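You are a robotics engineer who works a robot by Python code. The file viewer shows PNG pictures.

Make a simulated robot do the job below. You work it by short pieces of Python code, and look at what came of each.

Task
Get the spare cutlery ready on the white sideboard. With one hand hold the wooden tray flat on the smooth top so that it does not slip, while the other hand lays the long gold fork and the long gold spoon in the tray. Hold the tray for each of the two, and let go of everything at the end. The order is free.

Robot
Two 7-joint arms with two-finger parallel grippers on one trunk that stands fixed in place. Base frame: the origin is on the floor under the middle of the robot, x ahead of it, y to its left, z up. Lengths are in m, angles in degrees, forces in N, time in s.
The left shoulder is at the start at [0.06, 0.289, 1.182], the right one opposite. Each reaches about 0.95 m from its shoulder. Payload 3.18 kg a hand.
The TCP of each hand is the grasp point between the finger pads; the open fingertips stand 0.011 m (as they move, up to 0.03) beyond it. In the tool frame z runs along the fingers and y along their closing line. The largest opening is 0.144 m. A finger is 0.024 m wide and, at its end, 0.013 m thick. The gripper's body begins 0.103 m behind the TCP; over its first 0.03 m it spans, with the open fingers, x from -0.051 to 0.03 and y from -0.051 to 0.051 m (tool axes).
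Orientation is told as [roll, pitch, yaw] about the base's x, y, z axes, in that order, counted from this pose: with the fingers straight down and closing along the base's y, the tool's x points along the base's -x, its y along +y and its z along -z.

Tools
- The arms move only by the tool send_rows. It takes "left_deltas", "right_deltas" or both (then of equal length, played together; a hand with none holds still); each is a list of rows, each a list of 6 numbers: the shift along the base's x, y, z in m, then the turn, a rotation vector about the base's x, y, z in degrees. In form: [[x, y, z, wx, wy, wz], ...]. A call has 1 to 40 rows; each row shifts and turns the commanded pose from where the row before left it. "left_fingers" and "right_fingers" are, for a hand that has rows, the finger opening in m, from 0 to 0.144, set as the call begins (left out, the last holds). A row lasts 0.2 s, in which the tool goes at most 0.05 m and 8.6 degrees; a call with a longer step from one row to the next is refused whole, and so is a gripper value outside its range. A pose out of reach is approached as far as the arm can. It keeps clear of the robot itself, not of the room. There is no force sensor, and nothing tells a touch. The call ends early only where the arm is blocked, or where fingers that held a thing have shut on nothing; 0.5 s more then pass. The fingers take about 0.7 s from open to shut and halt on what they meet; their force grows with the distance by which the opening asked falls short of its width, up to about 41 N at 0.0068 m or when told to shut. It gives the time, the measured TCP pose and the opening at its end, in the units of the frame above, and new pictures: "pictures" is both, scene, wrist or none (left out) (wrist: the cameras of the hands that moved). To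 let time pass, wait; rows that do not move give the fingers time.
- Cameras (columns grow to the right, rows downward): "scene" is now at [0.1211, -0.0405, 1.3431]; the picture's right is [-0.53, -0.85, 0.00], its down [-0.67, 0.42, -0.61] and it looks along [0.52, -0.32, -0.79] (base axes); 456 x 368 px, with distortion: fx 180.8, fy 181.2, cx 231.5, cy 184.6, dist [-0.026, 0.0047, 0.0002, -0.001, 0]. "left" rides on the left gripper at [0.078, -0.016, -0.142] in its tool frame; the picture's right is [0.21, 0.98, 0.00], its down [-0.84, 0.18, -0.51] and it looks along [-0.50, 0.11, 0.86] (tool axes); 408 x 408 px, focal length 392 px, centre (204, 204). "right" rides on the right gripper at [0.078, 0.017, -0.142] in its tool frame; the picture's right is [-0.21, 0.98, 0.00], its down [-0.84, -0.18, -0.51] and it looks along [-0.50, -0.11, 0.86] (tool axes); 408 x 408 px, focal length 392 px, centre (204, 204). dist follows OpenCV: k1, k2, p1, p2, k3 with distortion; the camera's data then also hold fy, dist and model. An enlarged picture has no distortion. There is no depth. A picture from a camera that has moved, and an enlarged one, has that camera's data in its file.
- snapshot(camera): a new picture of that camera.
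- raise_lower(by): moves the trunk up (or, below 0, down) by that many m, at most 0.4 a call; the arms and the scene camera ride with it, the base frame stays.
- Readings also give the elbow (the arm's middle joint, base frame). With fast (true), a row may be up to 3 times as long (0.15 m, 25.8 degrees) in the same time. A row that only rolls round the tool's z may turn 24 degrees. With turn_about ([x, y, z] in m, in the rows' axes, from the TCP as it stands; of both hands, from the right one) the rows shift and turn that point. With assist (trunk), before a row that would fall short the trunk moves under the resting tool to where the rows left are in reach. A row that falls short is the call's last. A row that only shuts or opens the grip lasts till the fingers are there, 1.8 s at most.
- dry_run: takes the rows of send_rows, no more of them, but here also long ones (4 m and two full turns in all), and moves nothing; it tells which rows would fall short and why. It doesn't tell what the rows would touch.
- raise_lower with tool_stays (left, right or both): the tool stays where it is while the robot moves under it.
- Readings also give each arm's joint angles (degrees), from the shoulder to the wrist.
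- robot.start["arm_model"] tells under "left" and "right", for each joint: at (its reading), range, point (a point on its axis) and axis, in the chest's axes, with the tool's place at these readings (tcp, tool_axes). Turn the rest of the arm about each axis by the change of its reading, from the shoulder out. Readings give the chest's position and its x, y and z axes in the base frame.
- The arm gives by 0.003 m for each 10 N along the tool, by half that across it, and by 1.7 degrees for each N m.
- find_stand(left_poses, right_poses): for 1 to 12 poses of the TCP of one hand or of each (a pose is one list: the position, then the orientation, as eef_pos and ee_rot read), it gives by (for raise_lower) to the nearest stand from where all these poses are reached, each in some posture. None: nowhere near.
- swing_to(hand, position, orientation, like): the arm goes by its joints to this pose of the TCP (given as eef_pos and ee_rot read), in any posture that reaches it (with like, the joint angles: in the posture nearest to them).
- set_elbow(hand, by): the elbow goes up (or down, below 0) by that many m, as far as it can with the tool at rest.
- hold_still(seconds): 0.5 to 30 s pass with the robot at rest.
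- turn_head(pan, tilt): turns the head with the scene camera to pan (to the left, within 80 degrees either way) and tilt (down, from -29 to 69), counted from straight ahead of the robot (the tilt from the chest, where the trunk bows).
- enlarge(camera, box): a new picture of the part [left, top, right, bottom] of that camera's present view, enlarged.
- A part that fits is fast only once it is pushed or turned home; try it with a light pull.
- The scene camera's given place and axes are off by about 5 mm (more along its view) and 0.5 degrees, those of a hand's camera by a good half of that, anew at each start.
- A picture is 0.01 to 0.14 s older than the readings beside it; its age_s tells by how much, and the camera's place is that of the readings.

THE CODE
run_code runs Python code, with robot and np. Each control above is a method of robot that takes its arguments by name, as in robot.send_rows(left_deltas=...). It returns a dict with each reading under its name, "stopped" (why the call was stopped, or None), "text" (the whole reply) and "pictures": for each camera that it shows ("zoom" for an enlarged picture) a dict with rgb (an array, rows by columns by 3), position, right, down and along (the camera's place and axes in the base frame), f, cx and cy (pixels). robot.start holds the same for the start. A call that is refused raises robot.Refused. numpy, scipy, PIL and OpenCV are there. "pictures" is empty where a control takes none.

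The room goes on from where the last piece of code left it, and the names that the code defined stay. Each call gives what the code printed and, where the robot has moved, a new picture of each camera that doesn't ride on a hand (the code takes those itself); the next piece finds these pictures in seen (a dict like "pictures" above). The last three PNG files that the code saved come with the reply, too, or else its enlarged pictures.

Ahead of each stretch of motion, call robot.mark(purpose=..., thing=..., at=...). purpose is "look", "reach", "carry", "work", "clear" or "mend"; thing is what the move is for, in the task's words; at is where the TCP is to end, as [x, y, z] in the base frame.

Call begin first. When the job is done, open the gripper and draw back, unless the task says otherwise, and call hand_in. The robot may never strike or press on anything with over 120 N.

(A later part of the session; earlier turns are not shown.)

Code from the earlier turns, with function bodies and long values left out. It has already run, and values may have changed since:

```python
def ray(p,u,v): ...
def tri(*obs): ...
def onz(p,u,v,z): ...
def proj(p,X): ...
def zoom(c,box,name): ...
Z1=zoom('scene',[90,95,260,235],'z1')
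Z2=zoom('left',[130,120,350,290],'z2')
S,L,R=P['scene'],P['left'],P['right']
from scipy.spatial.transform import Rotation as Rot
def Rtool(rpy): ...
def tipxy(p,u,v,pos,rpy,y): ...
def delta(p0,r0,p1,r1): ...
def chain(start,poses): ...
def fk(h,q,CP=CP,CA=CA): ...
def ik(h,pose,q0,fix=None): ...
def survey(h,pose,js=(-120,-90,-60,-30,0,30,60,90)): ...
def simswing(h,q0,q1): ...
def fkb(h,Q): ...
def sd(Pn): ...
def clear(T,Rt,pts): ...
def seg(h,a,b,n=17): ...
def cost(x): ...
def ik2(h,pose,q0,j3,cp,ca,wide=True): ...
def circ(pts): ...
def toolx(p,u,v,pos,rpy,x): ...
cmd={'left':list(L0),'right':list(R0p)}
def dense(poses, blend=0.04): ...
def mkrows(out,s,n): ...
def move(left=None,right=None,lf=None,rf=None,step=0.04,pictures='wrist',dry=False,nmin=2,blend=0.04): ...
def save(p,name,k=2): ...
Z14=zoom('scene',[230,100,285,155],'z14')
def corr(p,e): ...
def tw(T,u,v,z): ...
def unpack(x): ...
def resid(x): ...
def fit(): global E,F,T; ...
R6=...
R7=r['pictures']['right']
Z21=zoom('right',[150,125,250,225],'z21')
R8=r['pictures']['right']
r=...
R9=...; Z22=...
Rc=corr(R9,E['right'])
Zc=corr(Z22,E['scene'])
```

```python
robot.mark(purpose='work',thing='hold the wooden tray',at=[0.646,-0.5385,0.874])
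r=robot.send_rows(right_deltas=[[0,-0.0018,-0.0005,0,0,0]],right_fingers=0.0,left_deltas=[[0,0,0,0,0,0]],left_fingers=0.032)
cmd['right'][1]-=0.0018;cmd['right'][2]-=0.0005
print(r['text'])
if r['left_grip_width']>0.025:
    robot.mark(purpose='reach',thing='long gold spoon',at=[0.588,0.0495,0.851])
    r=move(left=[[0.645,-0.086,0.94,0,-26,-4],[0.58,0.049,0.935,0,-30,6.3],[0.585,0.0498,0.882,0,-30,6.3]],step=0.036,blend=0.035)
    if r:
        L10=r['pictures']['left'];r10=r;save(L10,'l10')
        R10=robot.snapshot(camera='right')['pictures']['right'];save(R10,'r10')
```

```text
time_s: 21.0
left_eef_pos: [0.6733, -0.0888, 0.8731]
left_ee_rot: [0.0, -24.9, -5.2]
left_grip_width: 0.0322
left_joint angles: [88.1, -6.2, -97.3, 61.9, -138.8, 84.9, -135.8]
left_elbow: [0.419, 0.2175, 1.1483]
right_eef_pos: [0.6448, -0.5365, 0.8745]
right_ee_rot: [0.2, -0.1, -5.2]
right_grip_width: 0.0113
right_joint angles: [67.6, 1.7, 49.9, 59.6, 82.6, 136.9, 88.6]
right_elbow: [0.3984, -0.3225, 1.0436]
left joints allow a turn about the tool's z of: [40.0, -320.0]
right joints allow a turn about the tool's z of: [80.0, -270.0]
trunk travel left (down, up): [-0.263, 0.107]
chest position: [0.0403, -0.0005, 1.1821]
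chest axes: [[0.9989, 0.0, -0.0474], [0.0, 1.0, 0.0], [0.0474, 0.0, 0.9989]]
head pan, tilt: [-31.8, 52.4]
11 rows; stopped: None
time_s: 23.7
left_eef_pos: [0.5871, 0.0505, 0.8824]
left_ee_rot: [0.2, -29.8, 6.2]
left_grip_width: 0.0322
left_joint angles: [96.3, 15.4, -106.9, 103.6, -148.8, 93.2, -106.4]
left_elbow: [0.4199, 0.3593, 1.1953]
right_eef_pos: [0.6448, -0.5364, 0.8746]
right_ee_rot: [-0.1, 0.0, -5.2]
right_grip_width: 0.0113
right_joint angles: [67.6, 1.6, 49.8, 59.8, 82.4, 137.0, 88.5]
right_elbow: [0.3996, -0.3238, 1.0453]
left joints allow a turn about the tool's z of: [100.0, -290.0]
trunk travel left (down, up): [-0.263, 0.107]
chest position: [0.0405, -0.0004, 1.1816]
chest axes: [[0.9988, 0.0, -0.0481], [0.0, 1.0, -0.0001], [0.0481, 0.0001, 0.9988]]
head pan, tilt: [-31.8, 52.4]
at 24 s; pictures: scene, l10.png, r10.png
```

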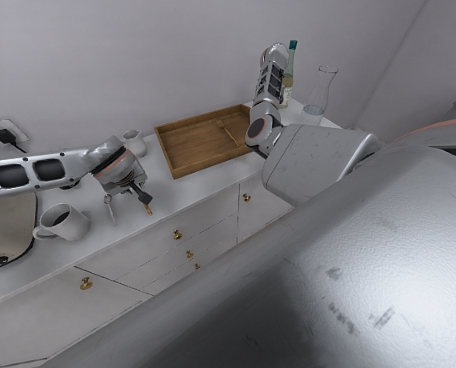

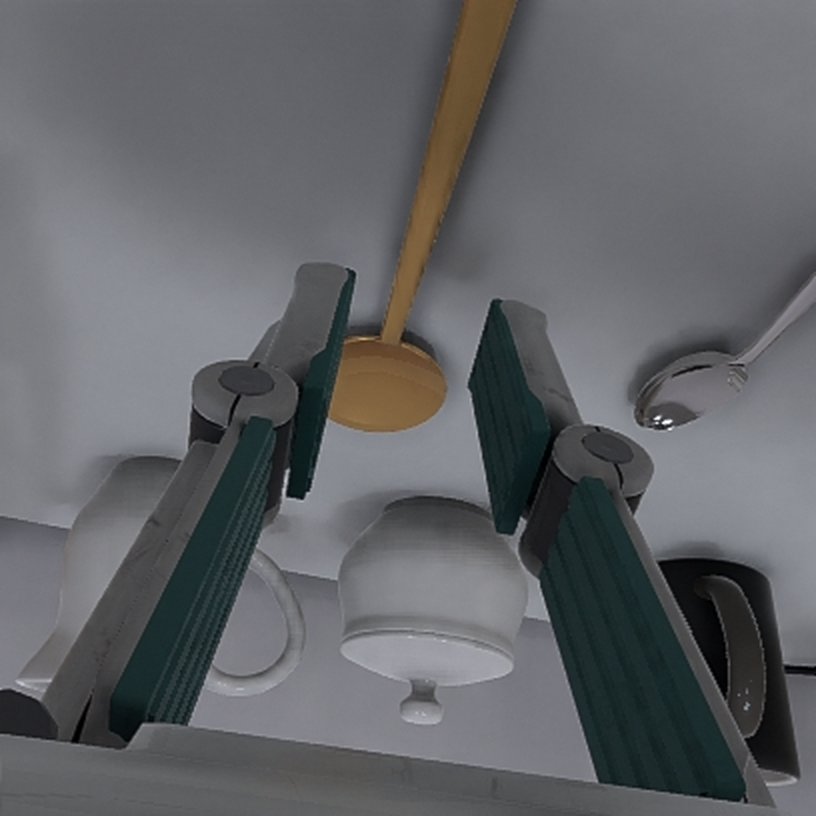

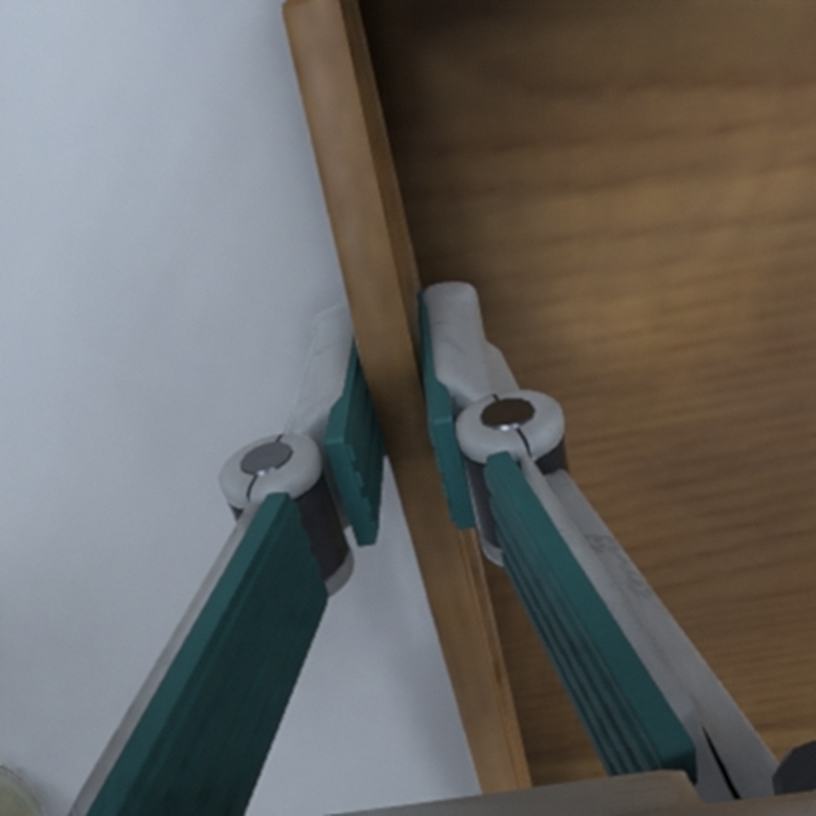

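```python
Lc=corr(L10,E['left']);Zc=corr(Z2,E['left'])
print('neck',tri((Lc,195.5,170),(Zc,211,263)),'tip',tri((Lc,186,216),(Zc,199,321)))
pts=[(onz(Lc,u1,v,0.824)+onz(Lc,u2,v,0.824))/2 for u1,u2,v in [(232,259,0),(207,227,100),(192,203,165)]];print(pts)
ys=np.interp(0.592,[p[0] for p in pts],[p[1] for p in pts]);print(ys)
if abs(ys-0.05)<0.004:
    r=move(left=[[0.591,float(ys),0.8505,0,-30,6.3]],lf=0.024,step=0.016)
    L11=r['pictures']['left'];r11=r;save(L11,'l11')
    Z23=zoom('left',[150,100,270,220],'z23');save(Z23,'z23')
```

```text
neck (array([0.6486, 0.0558, 0.8278]), [0.0, 0.0]) tip (array([0.7061, 0.0627, 0.8293]), [0.0018, 0.0018])
[array([0.53845, 0.04475, 0.824  ]), array([0.5914, 0.0507, 0.824 ]), array([0.64825, 0.05655, 0.824  ])]
0.05076174142480211
4 rows; stopped: None
time_s: 25.0
left_eef_pos: [0.5909, 0.0503, 0.8511]
left_ee_rot: [0.1, -29.9, 6.2]
left_grip_width: 0.0239
left_joint angles: [95.6, 14.2, -111.0, 101.5, -148.4, 88.1, -102.6]
left_elbow: [0.4185, 0.3503, 1.1855]
right_eef_pos: [0.6448, -0.5364, 0.8746]
right_ee_rot: [-0.1, 0.0, -5.2]
right_grip_width: 0.0113
right_joint angles: [67.7, 1.6, 49.8, 59.8, 82.3, 137.1, 88.4]
right_elbow: [0.3972, -0.3216, 1.0466]
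left joints allow a turn about the tool's z of: [100.0, -290.0]
trunk travel left (down, up): [-0.263, 0.107]
chest position: [0.0395, -0.0005, 1.1834]
chest axes: [[0.9988, 0.0, -0.0489], [0.0, 1.0, 0.0], [0.0489, 0.0, 0.9988]]
head pan, tilt: [-31.8, 52.4]
z23 (408, 408, 3) {'position': array([0.4565, 0.0196, 0.9351]), 'right': array([-0.2868,  0.9524, -0.1029]), 'down': array([0.4564, 0.2303, 0.8595]), 'along': array([ 0.8423,  0.1995, -0.5006]), 'f': 1332.1, 'cx': 183.6, 'cy': 353.6, 'age_s': 0.018}
at 25 s; pictures: scene, l11.png, z23.png
```

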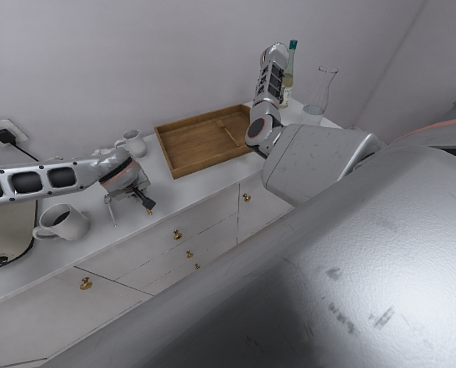

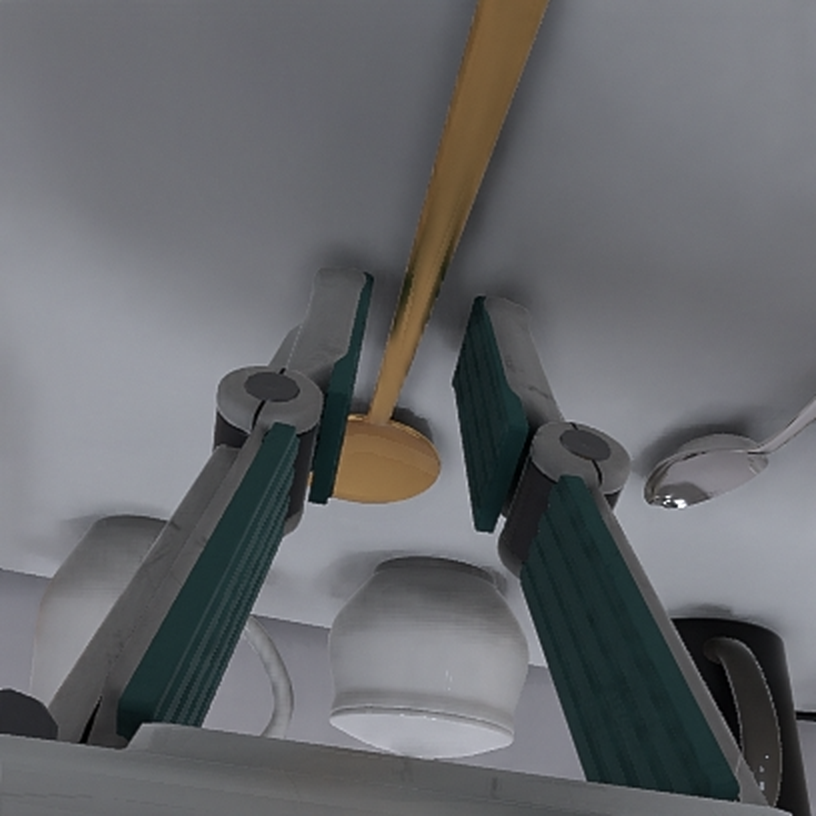

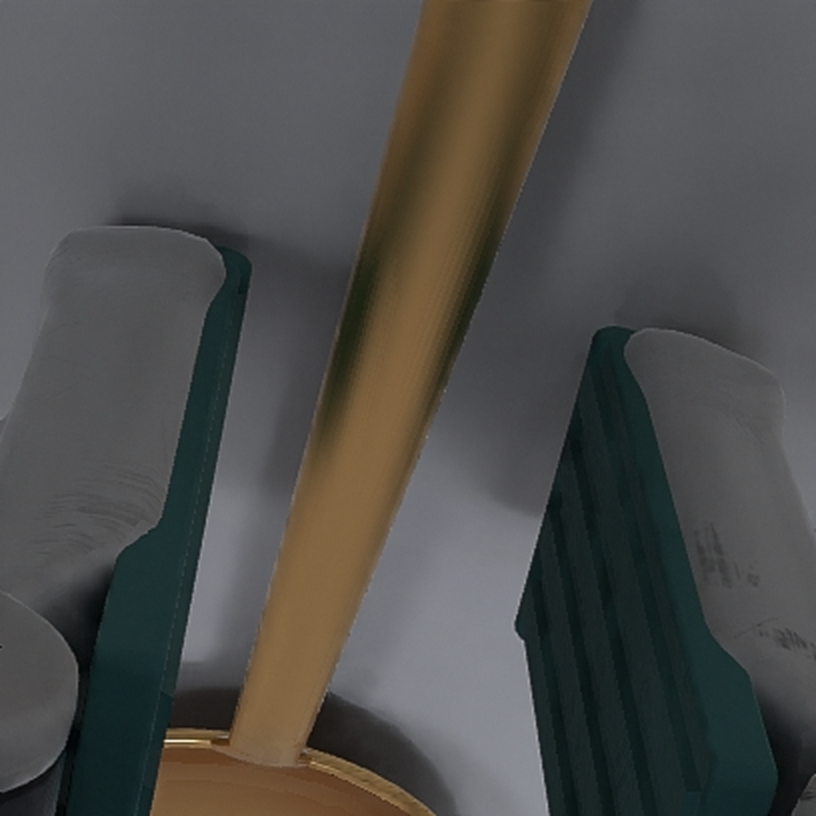

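```python
r=robot.send_rows(left_deltas=[[0,0,-0.0015,0,0,0]],left_fingers=0.0,pictures='wrist');cmd['left'][2]-=0.0015
print(r['text']);L12=r['pictures']['left'];r12=r;save(L12,'l12')
Z24=zoom('left',[150,100,270,220],'z24');save(Z24,'z24')
def tuv(X):
    c,s=np.cos(T['yaw']),np.sin(T['yaw']);d=np.array(X[:2])-[T['cx'],T['cy']];return np.array([c*d[0]+s*d[1],-s*d[0]+c*d[1]])
for roll,yaw,xy in [(0,-25,(0.715,-0.162)),(0,-20,(0.72,-0.155)),(0,-15,(0.722,-0.148)),(0,-5,(0.724,-0.142)),(-4,-15,(0.722,-0.152)),(-4,-5,(0.724,-0.145)),(-6,-5,(0.724,-0.15))]:
    Rm=Rot.from_euler('z',yaw,degrees=True)*Rot.from_euler('x',roll,degrees=True)*Rot.from_euler('y',-30,degrees=True);e=Rm.as_euler('xyz',degrees=True).tolist()
    d=np.array([np.cos(np.radians(yaw)),np.sin(np.radians(yaw))]);end=np.array(xy)-0.094*d;uv=tuv(end)
    print(roll,yaw,xy,'end margins',(uv[0]+0.1427).round(3),(0.219-uv[1]).round(3),'tcp to wall',(0.219-tuv(xy)[1]).round(3))
    move(left=[[0.595,0.05,0.95,0,-30,6.3],[xy[0]-0.01,xy[1],0.95,*e],[*xy,0.859,*e]],dry=True,blend=0.05)
```

```text
time_s: 26.3
left_eef_pos: [0.5917, 0.0505, 0.8503]
left_ee_rot: [0.1, -30.0, 6.2]
left_grip_width: 0.0113
left_joint angles: [95.5, 14.1, -111.1, 101.5, -148.5, 88.1, -102.3]
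left_elbow: [0.4207, 0.348, 1.188]
right_eef_pos: [0.6448, -0.5364, 0.8746]
right_ee_rot: [0.0, 0.0, -5.2]
right_grip_width: 0.0113
right_joint angles: [67.8, 1.6, 49.8, 59.8, 82.2, 137.1, 88.4]
right_elbow: [0.3972, -0.3216, 1.0466]
left joints allow a turn about the tool's z of: [100.0, -290.0]
trunk travel left (down, up): [-0.263, 0.107]
chest position: [0.0395, -0.0005, 1.1833]
chest axes: [[0.9988, 0.0, -0.049], [0.0, 1.0, 0.0], [0.049, 0.0, 0.9988]]
head pan, tilt: [-31.8, 52.4]
z24 (408, 408, 3) {'position': array([0.4547, 0.0174, 0.9349]), 'right': array([-0.2856,  0.9526, -0.1042]), 'down': array([0.4553, 0.2306, 0.8599]), 'along': array([ 0.8433,  0.1981, -0.4996]), 'f': 1332.1, 'cx': 183.6, 'cy': 353.6, 'age_s': 0.041}
0 -25 (0.715, -0.162) end margins 0.023 0.032 tcp to wall 0.063
DRY 15 every row is in reach
0 -20 (0.72, -0.155) end margins 0.025 0.032 tcp to wall 0.056
DRY 15 every row is in reach
0 -15 (0.722, -0.148) end margins 0.025 0.033 tcp to wall 0.049
DRY 15 every row is in reach
0 -5 (0.724, -0.142) end margins 0.025 0.043 tcp to wall 0.043
DRY 15 left hand would fall short: row 12, 13, 14, 15 (row 12: the arm would meet the robot's body; short by 0.009 m and 0.0 degrees; the last pose is in reach with the trunk moved by -0.1 m; with assist the robot looks for a place from which the rows are in reach)
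-4 -15 (0.722, -0.152) end margins 0.025 0.037 tcp to wall 0.053
DRY 15 every row is in reach
-4 -5 (0.724, -0.145) end margins 0.025 0.046 tcp to wall 0.046
DRY 15 left hand would fall short: row 15 (row 15: the arm would meet the robot's body; short by 0.005 m and 0.0 degrees; the last pose is in reach with the trunk moved by -0.1 m; with assist the robot looks for a place from which the rows are in reach)
-6 -5 (0.724, -0.15) end margins 0.026 0.051 tcp to wall 0.051
DRY 15 left hand would fall short: row 15 (row 15: the arm would meet the robot's body; short by 0.004 m and 0.0 degrees; the last pose is in reach with the trunk moved by -0.1 m; with assist the robot looks for a place from which the rows are in reach)
at 26 s; pictures: scene, l12.png, z24.png
```

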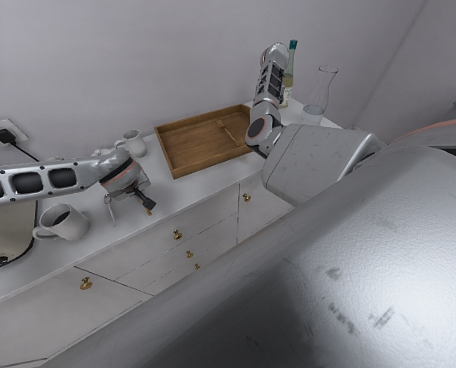

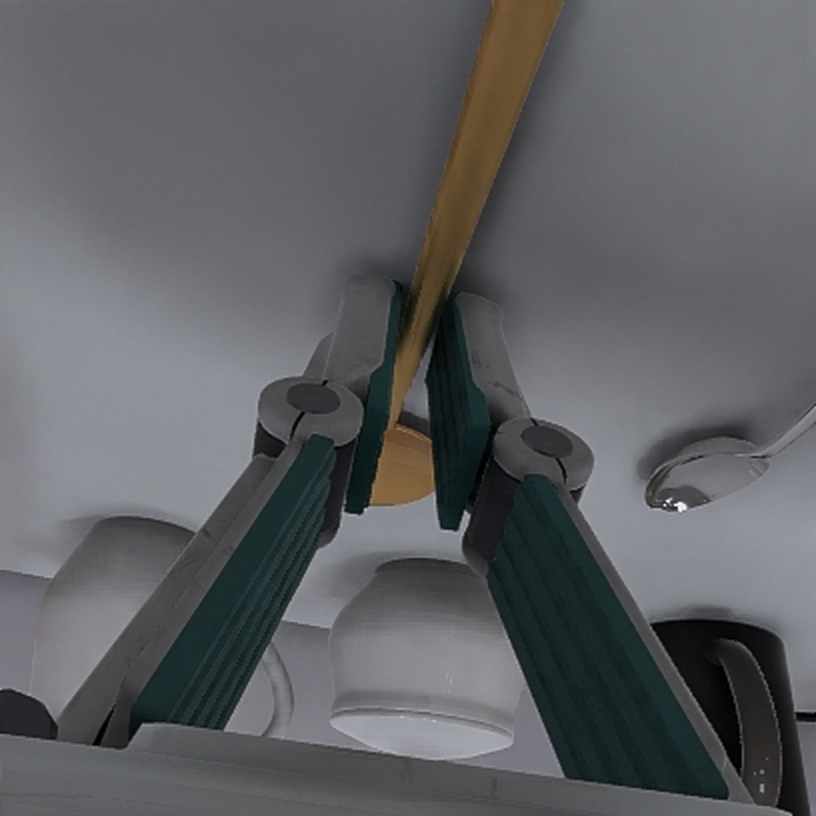

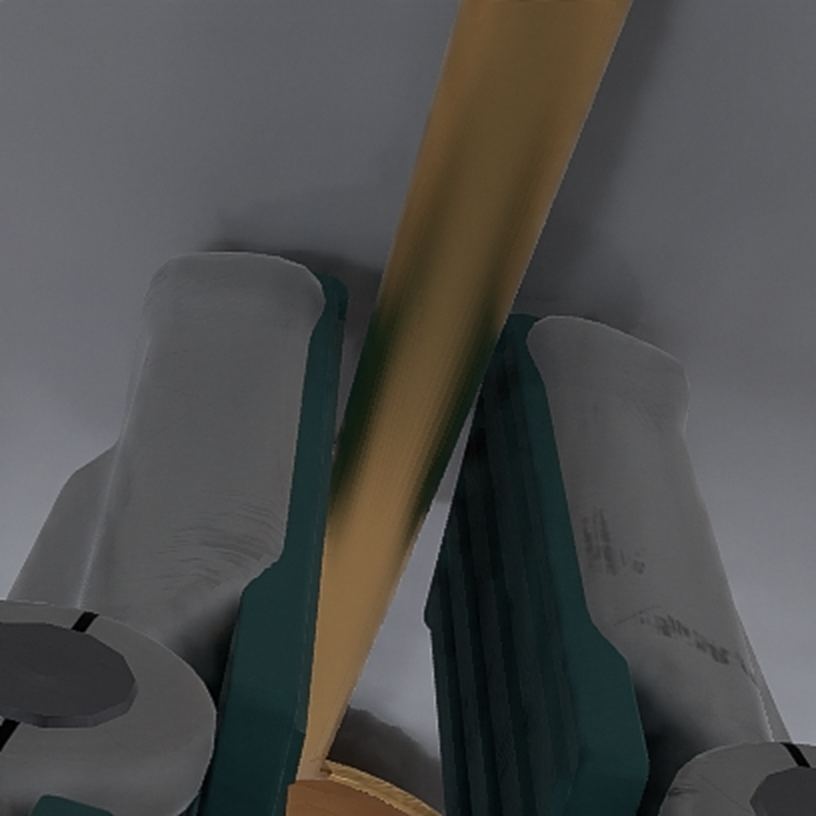

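```python
robot.mark(purpose='carry',thing='long gold spoon',at=[0.717,-0.161,0.86])
r=move(left=[[0.591,0.048,0.905,0,-30,6.3]],step=0.022)
L13=r['pictures']['left'];r13=r;save(L13,'l13')
Z25=zoom('left',[150,100,270,220],'z25');save(Z25,'z25')
```

```text
4 rows; stopped: None
time_s: 27.6
left_eef_pos: [0.5924, 0.0467, 0.9058]
left_ee_rot: [0.1, -29.8, 6.3]
left_grip_width: 0.0113
left_joint angles: [101.2, 14.7, -108.6, 103.3, -143.3, 90.7, -105.3]
left_elbow: [0.4172, 0.3516, 1.2235]
right_eef_pos: [0.6448, -0.5364, 0.8746]
right_ee_rot: [0.0, 0.0, -5.2]
right_grip_width: 0.0113
right_joint angles: [67.8, 1.6, 49.8, 59.9, 82.2, 137.2, 88.3]
right_elbow: [0.3972, -0.3216, 1.0466]
left joints allow a turn about the tool's z of: [90.0, -290.0]
trunk travel left (down, up): [-0.263, 0.107]
chest position: [0.0396, -0.0005, 1.1833]
chest axes: [[0.9988, 0.0, -0.0492], [0.0, 1.0, 0.0], [0.0492, 0.0, 0.9988]]
head pan, tilt: [-31.8, 52.4]
z25 (408, 408, 3) {'position': array([0.4554, 0.0157, 0.9881]), 'right': array([-0.2885,  0.952 , -0.102 ]), 'down': array([0.4559, 0.2303, 0.8597]), 'along': array([ 0.842 ,  0.2016, -0.5004]), 'f': 1332.1, 'cx': 183.6, 'cy': 353.6, 'age_s': 0.047}
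at 28 s; pictures: scene, l13.png, z25.png
```

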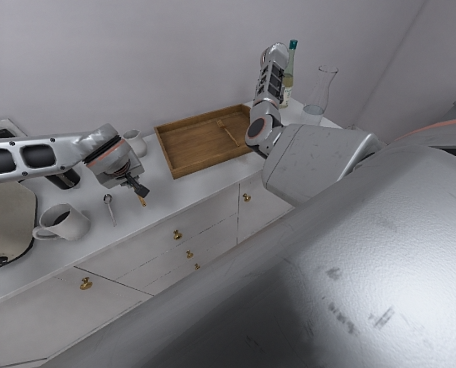

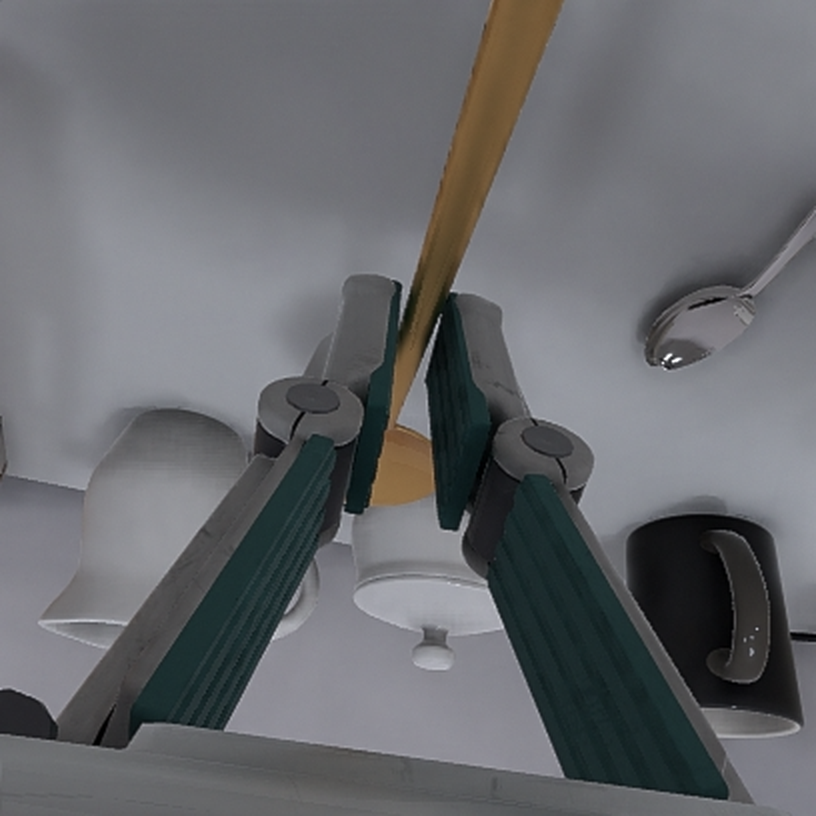

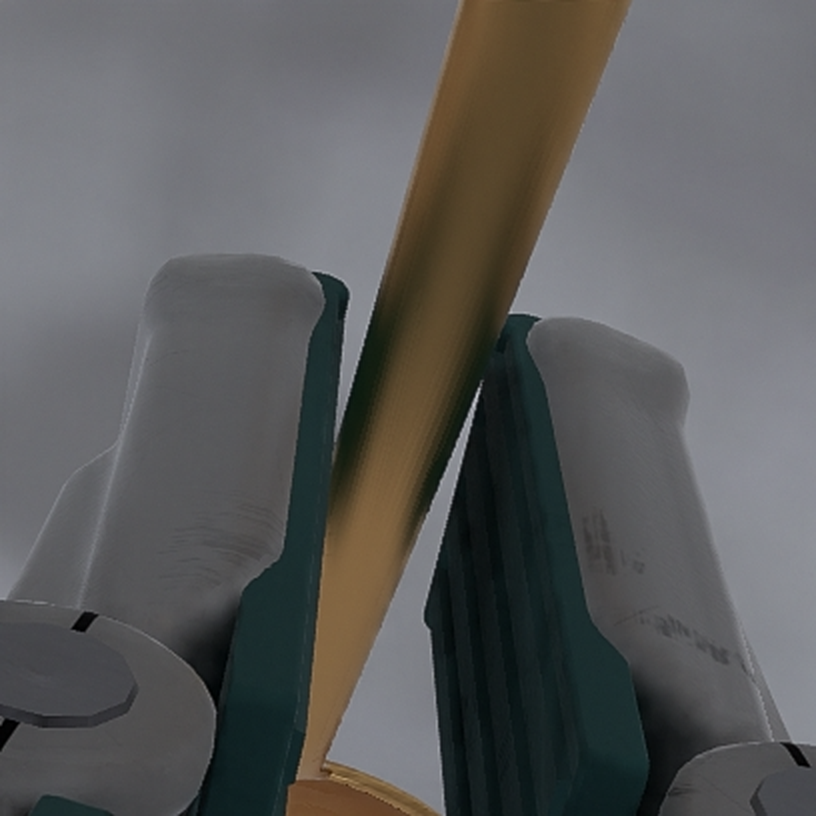

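```python
r=move(left=[[0.597,0.02,0.955,0,-30,3],[0.64,-0.09,0.955,0,-30,-12],[0.716,-0.161,0.945,0,-30,-23],[0.717,-0.161,0.875,0,-30,-23]],step=0.034,blend=0.035)
if r:
    L14=r['pictures']['left'];r14=r;save(L14,'l14')
    Z26=zoom('scene',[140,85,290,195],'z26');save(Z26,'z26')
```

```text
15 rows; stopped: None
time_s: 31.1
left_eef_pos: [0.7192, -0.1608, 0.876]
left_ee_rot: [-0.1, -30.3, -22.8]
left_grip_width: 0.0113
left_joint angles: [88.3, -17.4, -101.6, 40.1, -123.1, 65.9, -155.6]
left_elbow: [0.3973, 0.1529, 1.146]
right_eef_pos: [0.6447, -0.5364, 0.8746]
right_ee_rot: [0.0, 0.0, -5.2]
right_grip_width: 0.0113
right_joint angles: [67.8, 1.6, 49.9, 59.8, 82.2, 137.3, 88.3]
right_elbow: [0.3972, -0.3216, 1.0466]
left joints allow a turn about the tool's z of: [10.0, -60.0]
trunk travel left (down, up): [-0.263, 0.107]
chest position: [0.0396, -0.0005, 1.1832]
chest axes: [[0.9988, 0.0, -0.0492], [0.0, 1.0, 0.0], [0.0492, 0.0, 0.9988]]
head pan, tilt: [-31.8, 52.4]
z26 (373, 456, 3) {'position': array([ 0.1216, -0.0405,  1.3419]), 'right': array([-0.5275, -0.8496,  0.    ]), 'down': array([-0.6731,  0.4179, -0.6102]), 'along': array([ 0.5184, -0.3218, -0.7923]), 'f': 543.0, 'cx': 278.0, 'cy': 321.7, 'age_s': 0.026}
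at 31 s; pictures: scene, l14.png, z26.png
```

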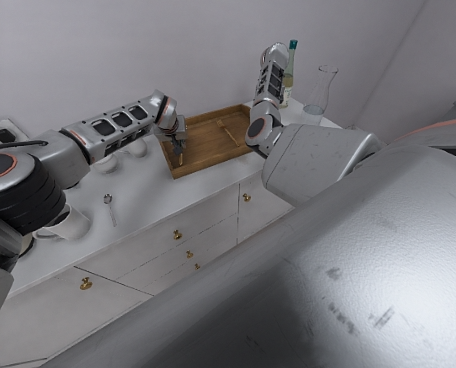

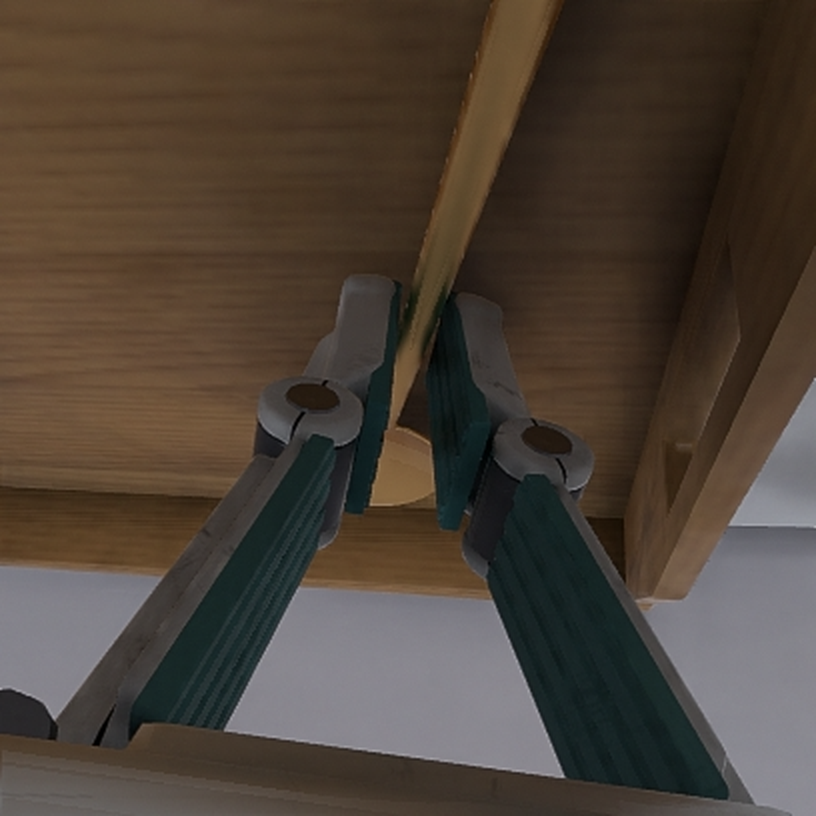

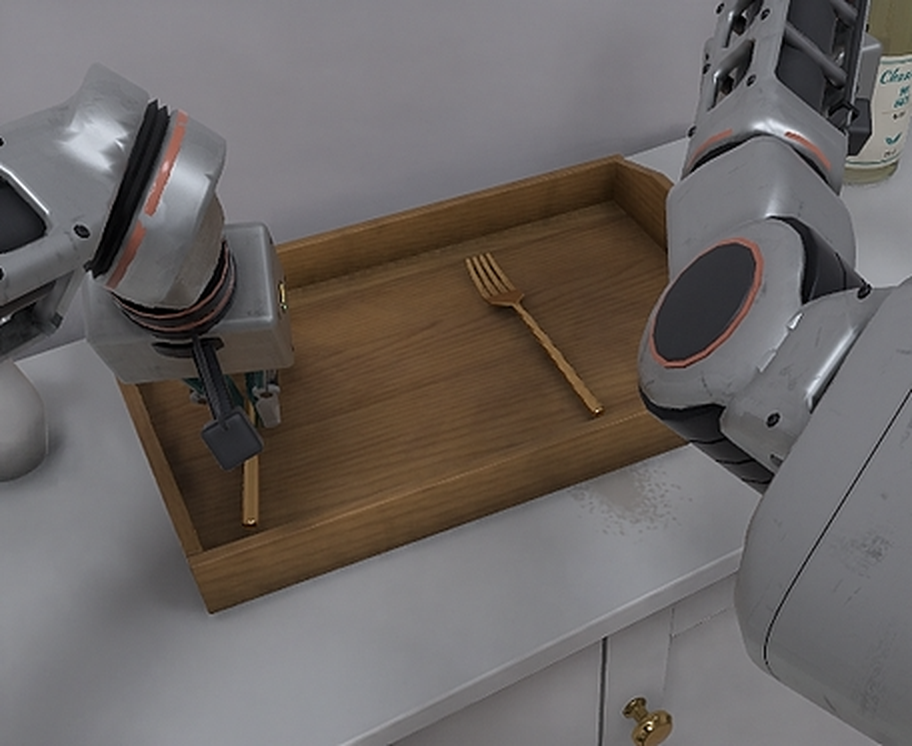

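```python
r=move(left=[[0.716,-0.1605,0.859,0,-30,-23]],step=0.012)
if r and r['left_eef_pos'][2]<0.863:
    robot.mark(purpose='clear',thing='long gold spoon',at=[0.56,-0.07,1.03])
    r=robot.send_rows(left_deltas=[[0,0,0,0,0,0]],left_fingers=0.028,pictures='wrist');print(r['text'])
    save(r['pictures']['left'],'l15')
    Z27=zoom('scene',[140,85,290,195],'z27');save(Z27,'z27')
```

```text
3 rows; stopped: None
time_s: 32.1
left_eef_pos: [0.716, -0.1589, 0.8597]
left_ee_rot: [-0.1, -30.3, -22.8]
left_grip_width: 0.0113
left_joint angles: [86.8, -17.4, -102.2, 39.9, -123.7, 64.5, -154.6]
left_elbow: [0.3956, 0.1512, 1.1383]
right_eef_pos: [0.6447, -0.5364, 0.8747]
right_ee_rot: [0.0, 0.0, -5.3]
right_grip_width: 0.0113
right_joint angles: [67.8, 1.6, 49.9, 59.8, 82.1, 137.3, 88.3]
right_elbow: [0.3975, -0.323, 1.0463]
left joints allow a turn about the tool's z of: [10.0, -50.0]
trunk travel left (down, up): [-0.263, 0.107]
chest position: [0.0396, -0.0005, 1.1832]
chest axes: [[0.9988, 0.0, -0.0492], [0.0, 1.0, 0.0], [0.0492, 0.0, 0.9988]]
head pan, tilt: [-31.8, 52.4]
time_s: 32.6
left_eef_pos: [0.7156, -0.1596, 0.8599]
left_ee_rot: [0.1, -29.8, -23.0]
left_grip_width: 0.0279
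left_joint angles: [86.8, -17.8, -102.1, 38.9, -123.1, 64.9, -155.7]
left_elbow: [0.3968, 0.1495, 1.1384]
right_eef_pos: [0.6446, -0.5363, 0.8746]
right_ee_rot: [0.0, 0.0, -5.2]
right_grip_width: 0.0113
right_joint angles: [67.8, 1.6, 49.8, 59.8, 82.2, 137.2, 88.4]
right_elbow: [0.3982, -0.3243, 1.0472]
left joints allow a turn about the tool's z of: [10.0, -50.0]
trunk travel left (down, up): [-0.263, 0.107]
chest position: [0.0394, -0.0004, 1.1833]
chest axes: [[0.9988, 0.0, -0.049], [0.0, 1.0, -0.0001], [0.049, 0.0001, 0.9988]]
head pan, tilt: [-31.8, 52.4]
z27 (373, 456, 3) {'position': array([ 0.1213, -0.0404,  1.342 ]), 'right': array([-0.5274, -0.8496,  0.    ]), 'down': array([-0.673 ,  0.4178, -0.6103]), 'along': array([ 0.5185, -0.3219, -0.7921]), 'f': 543.0, 'cx': 278.0, 'cy': 321.7, 'age_s': 0.017}
at 33 s; pictures: scene, l15.png, z27.png
```

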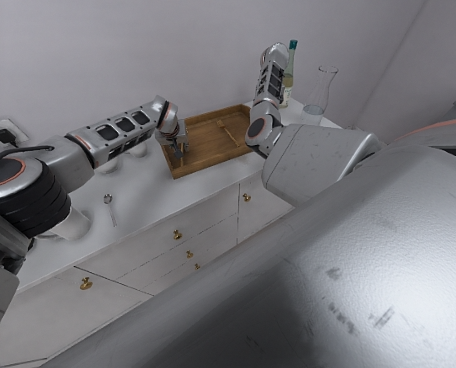

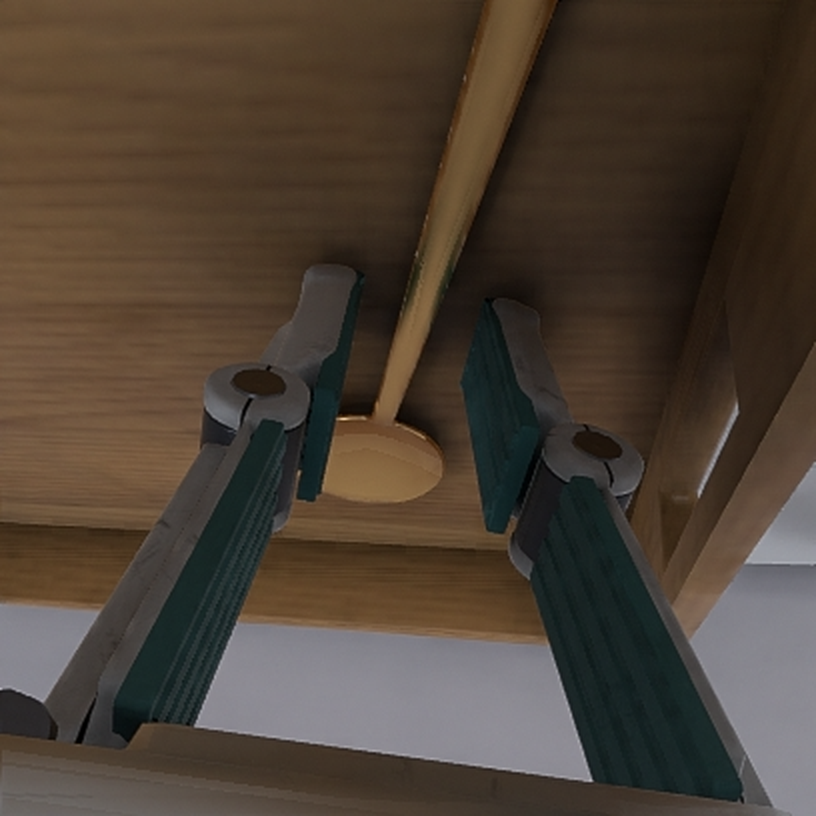

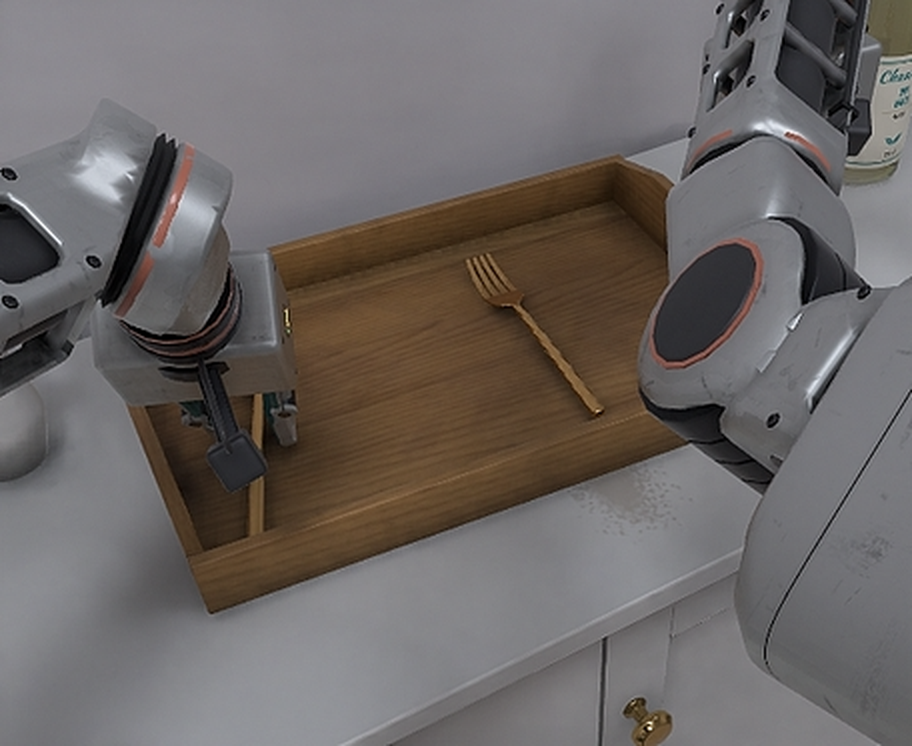

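```python
r=move(left=[[0.69,-0.151,0.96,0,-30,-23]],step=0.028,pictures='none')
if r:
    robot.mark(purpose='clear',thing='wooden tray',at=[0.54,-0.55,1.04])
    LT=[[0.54,-0.07,1.05,0,-22,-20]];RT=[[0.642,-0.538,0.96,0,0,-5],[0.54,-0.55,1.04,0,0,-3]]
    move(left=LT,right=RT,dry=True)
    r=robot.send_rows(right_deltas=[[0,0,0,0,0,0]],right_fingers=0.07);print(r['right_grip_width'])
    r=move(left=LT,right=RT,lf=0.07,step=0.036)
    if r:
        L16,R16=r['pictures']['left'],r['pictures']['right']
        save(L16,'l16');save(R16,'r16')
        Z28=zoom('scene',[0,30,350,290],'z28');save(Z28,'z28')
```

```text
6 rows; stopped: None
time_s: 34.4
left_eef_pos: [0.6913, -0.1521, 0.9594]
left_ee_rot: [0.1, -29.8, -23.0]
left_grip_width: 0.0279
left_joint angles: [97.4, -11.1, -98.8, 55.6, -124.0, 75.1, -151.8]
left_elbow: [0.4124, 0.1861, 1.2044]
right_eef_pos: [0.6446, -0.5363, 0.8747]
right_ee_rot: [-0.1, 0.0, -5.2]
right_grip_width: 0.0113
right_joint angles: [67.6, 1.6, 49.8, 59.8, 82.3, 137.0, 88.5]
right_elbow: [0.3976, -0.3218, 1.0449]
left joints allow a turn about the tool's z of: [20.0, -340.0]
trunk travel left (down, up): [-0.263, 0.107]
chest position: [0.0397, 0.0002, 1.1826]
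chest axes: [[0.9988, 0.0, -0.048], [0.0, 1.0, -0.0001], [0.048, 0.0001, 0.9988]]
head pan, tilt: [-31.8, 52.4]
DRY 8 every row is in reach
0.0702
9 rows; stopped: None
time_s: 37.9
left_eef_pos: [0.5391, -0.0705, 1.0496]
left_ee_rot: [-0.2, -22.1, -20.2]
left_grip_width: 0.0697
left_joint angles: [111.3, 6.4, -94.9, 95.3, -120.2, 92.7, -137.3]
left_elbow: [0.4062, 0.2988, 1.2966]
right_eef_pos: [0.5419, -0.5499, 1.0399]
right_ee_rot: [0.1, -0.1, -3.2]
right_grip_width: 0.0702
right_joint angles: [90.7, -10.3, 69.9, 85.4, 39.2, 141.0, 54.4]
right_elbow: [0.4215, -0.2533, 1.1835]
left joints allow a turn about the tool's z of: [40.0, -330.0]
right joints allow a turn about the tool's z of: [130.0, -30.0]
trunk travel left (down, up): [-0.263, 0.107]
chest position: [0.0394, 0.001, 1.1831]
chest axes: [[0.9989, 0.0, -0.0469], [0.0, 1.0, 0.0], [0.0469, 0.0, 0.9989]]
head pan, tilt: [-31.8, 52.4]
z28 (373, 456, 3) {'position': array([ 0.1208, -0.0405,  1.3437]), 'right': array([-0.5275, -0.8496,  0.    ]), 'down': array([-0.6731,  0.4179, -0.6102]), 'along': array([ 0.5184, -0.3219, -0.7923]), 'f': 228.4, 'cx': 301.8, 'cy': 218.5, 'age_s': 0.025}
at 38 s; pictures: scene, l16.png, r16.png, z28.png
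```

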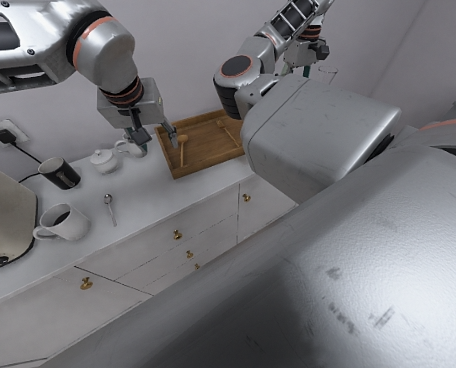

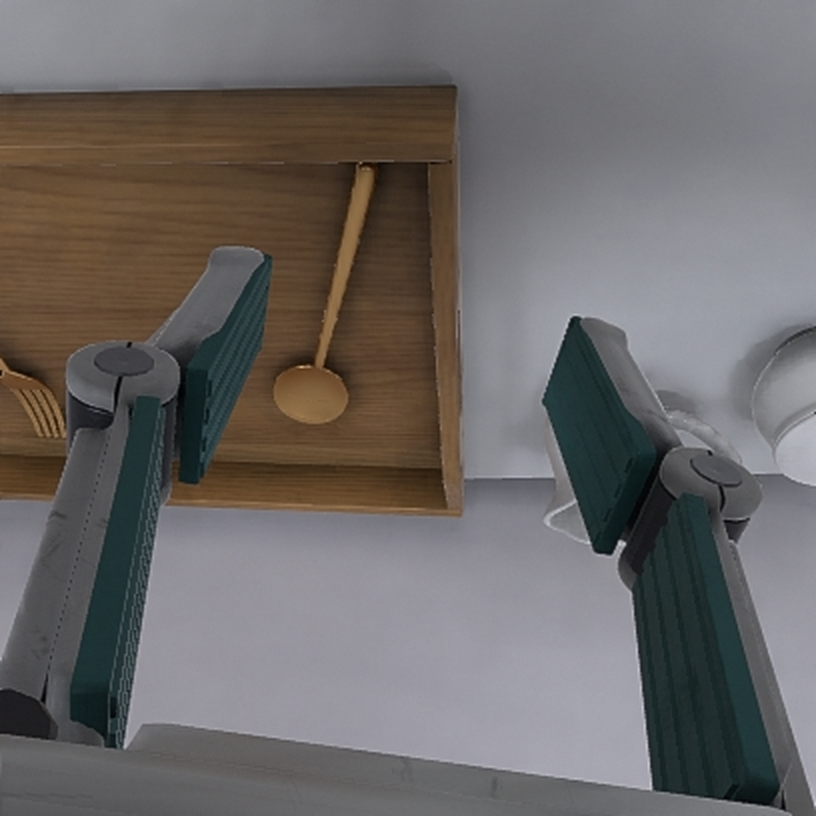

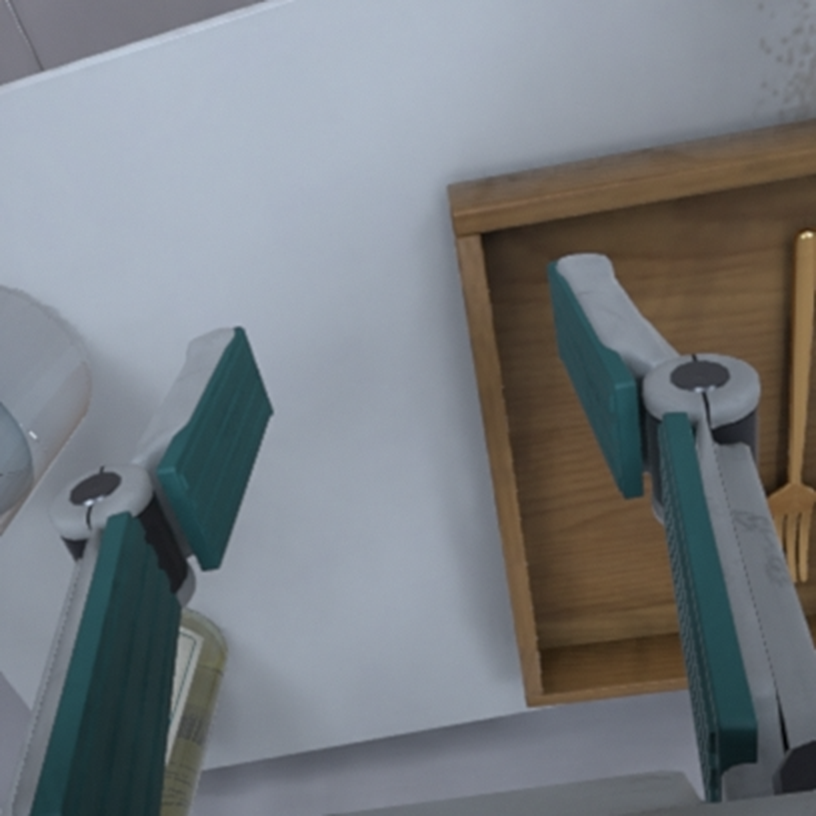

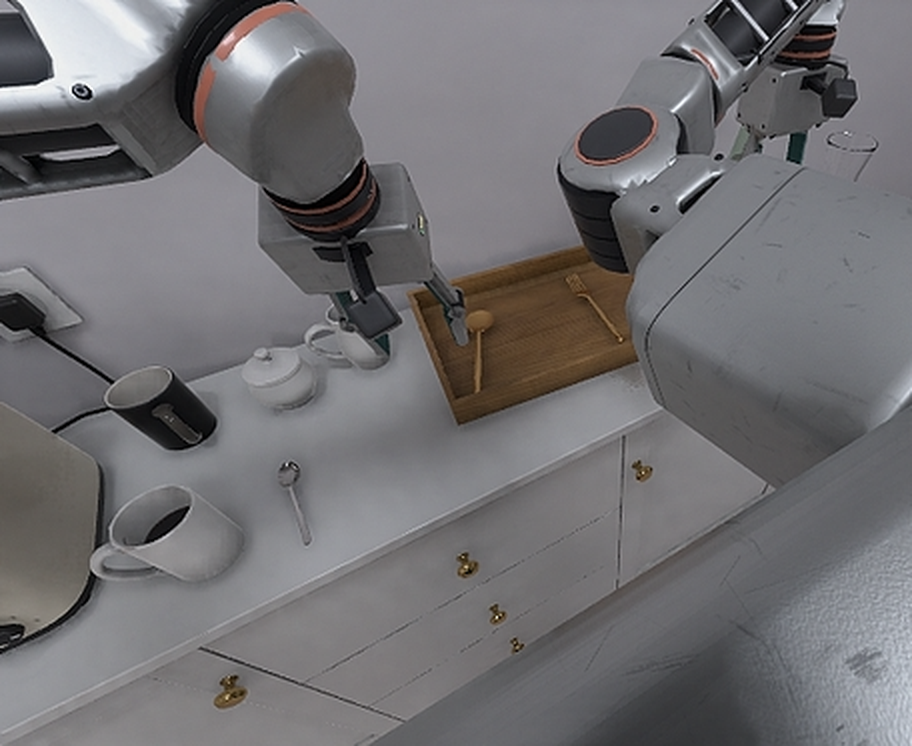

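```python
Lc,Rc=corr(L16,E['left']),corr(R16,E['right'])
print('near left',onz(Lc,228.5,42.5,T['z0']),F['nlb'].round(4));print('near right',onz(Rc,223.5,93,T['z0']),F['nrb'].round(4))
print('far right',onz(Rc,263,353.5,0.8643),F['frt'].round(4))
print('in tray (inner half sizes 0.143, 0.219): spoon',tuv(onz(Lc,184,81,0.834)).round(3),tuv(onz(Lc,154,212,0.838)).round(3),'fork',tuv(onz(Rc,403,116,0.834)).round(3),tuv(onz(Rc,401,291,0.84)).round(3))
```

```text
near left [ 0.5997 -0.0776  0.8211] [ 0.6    -0.0774  0.8211]
near right [ 0.5582 -0.5352  0.8211] [ 0.5589 -0.5346  0.8211]
far right [ 0.8609 -0.5632  0.8643] [ 0.8637 -0.562   0.8643]
in tray (inner half sizes 0.143, 0.219): spoon [-0.123  0.187] [0.08  0.124] fork [-0.108 -0.074] [ 0.102 -0.063]
at 38 s; pictures: none, as the robot has not moved
```

Request:
hand_in()

```text
Handed in.
```

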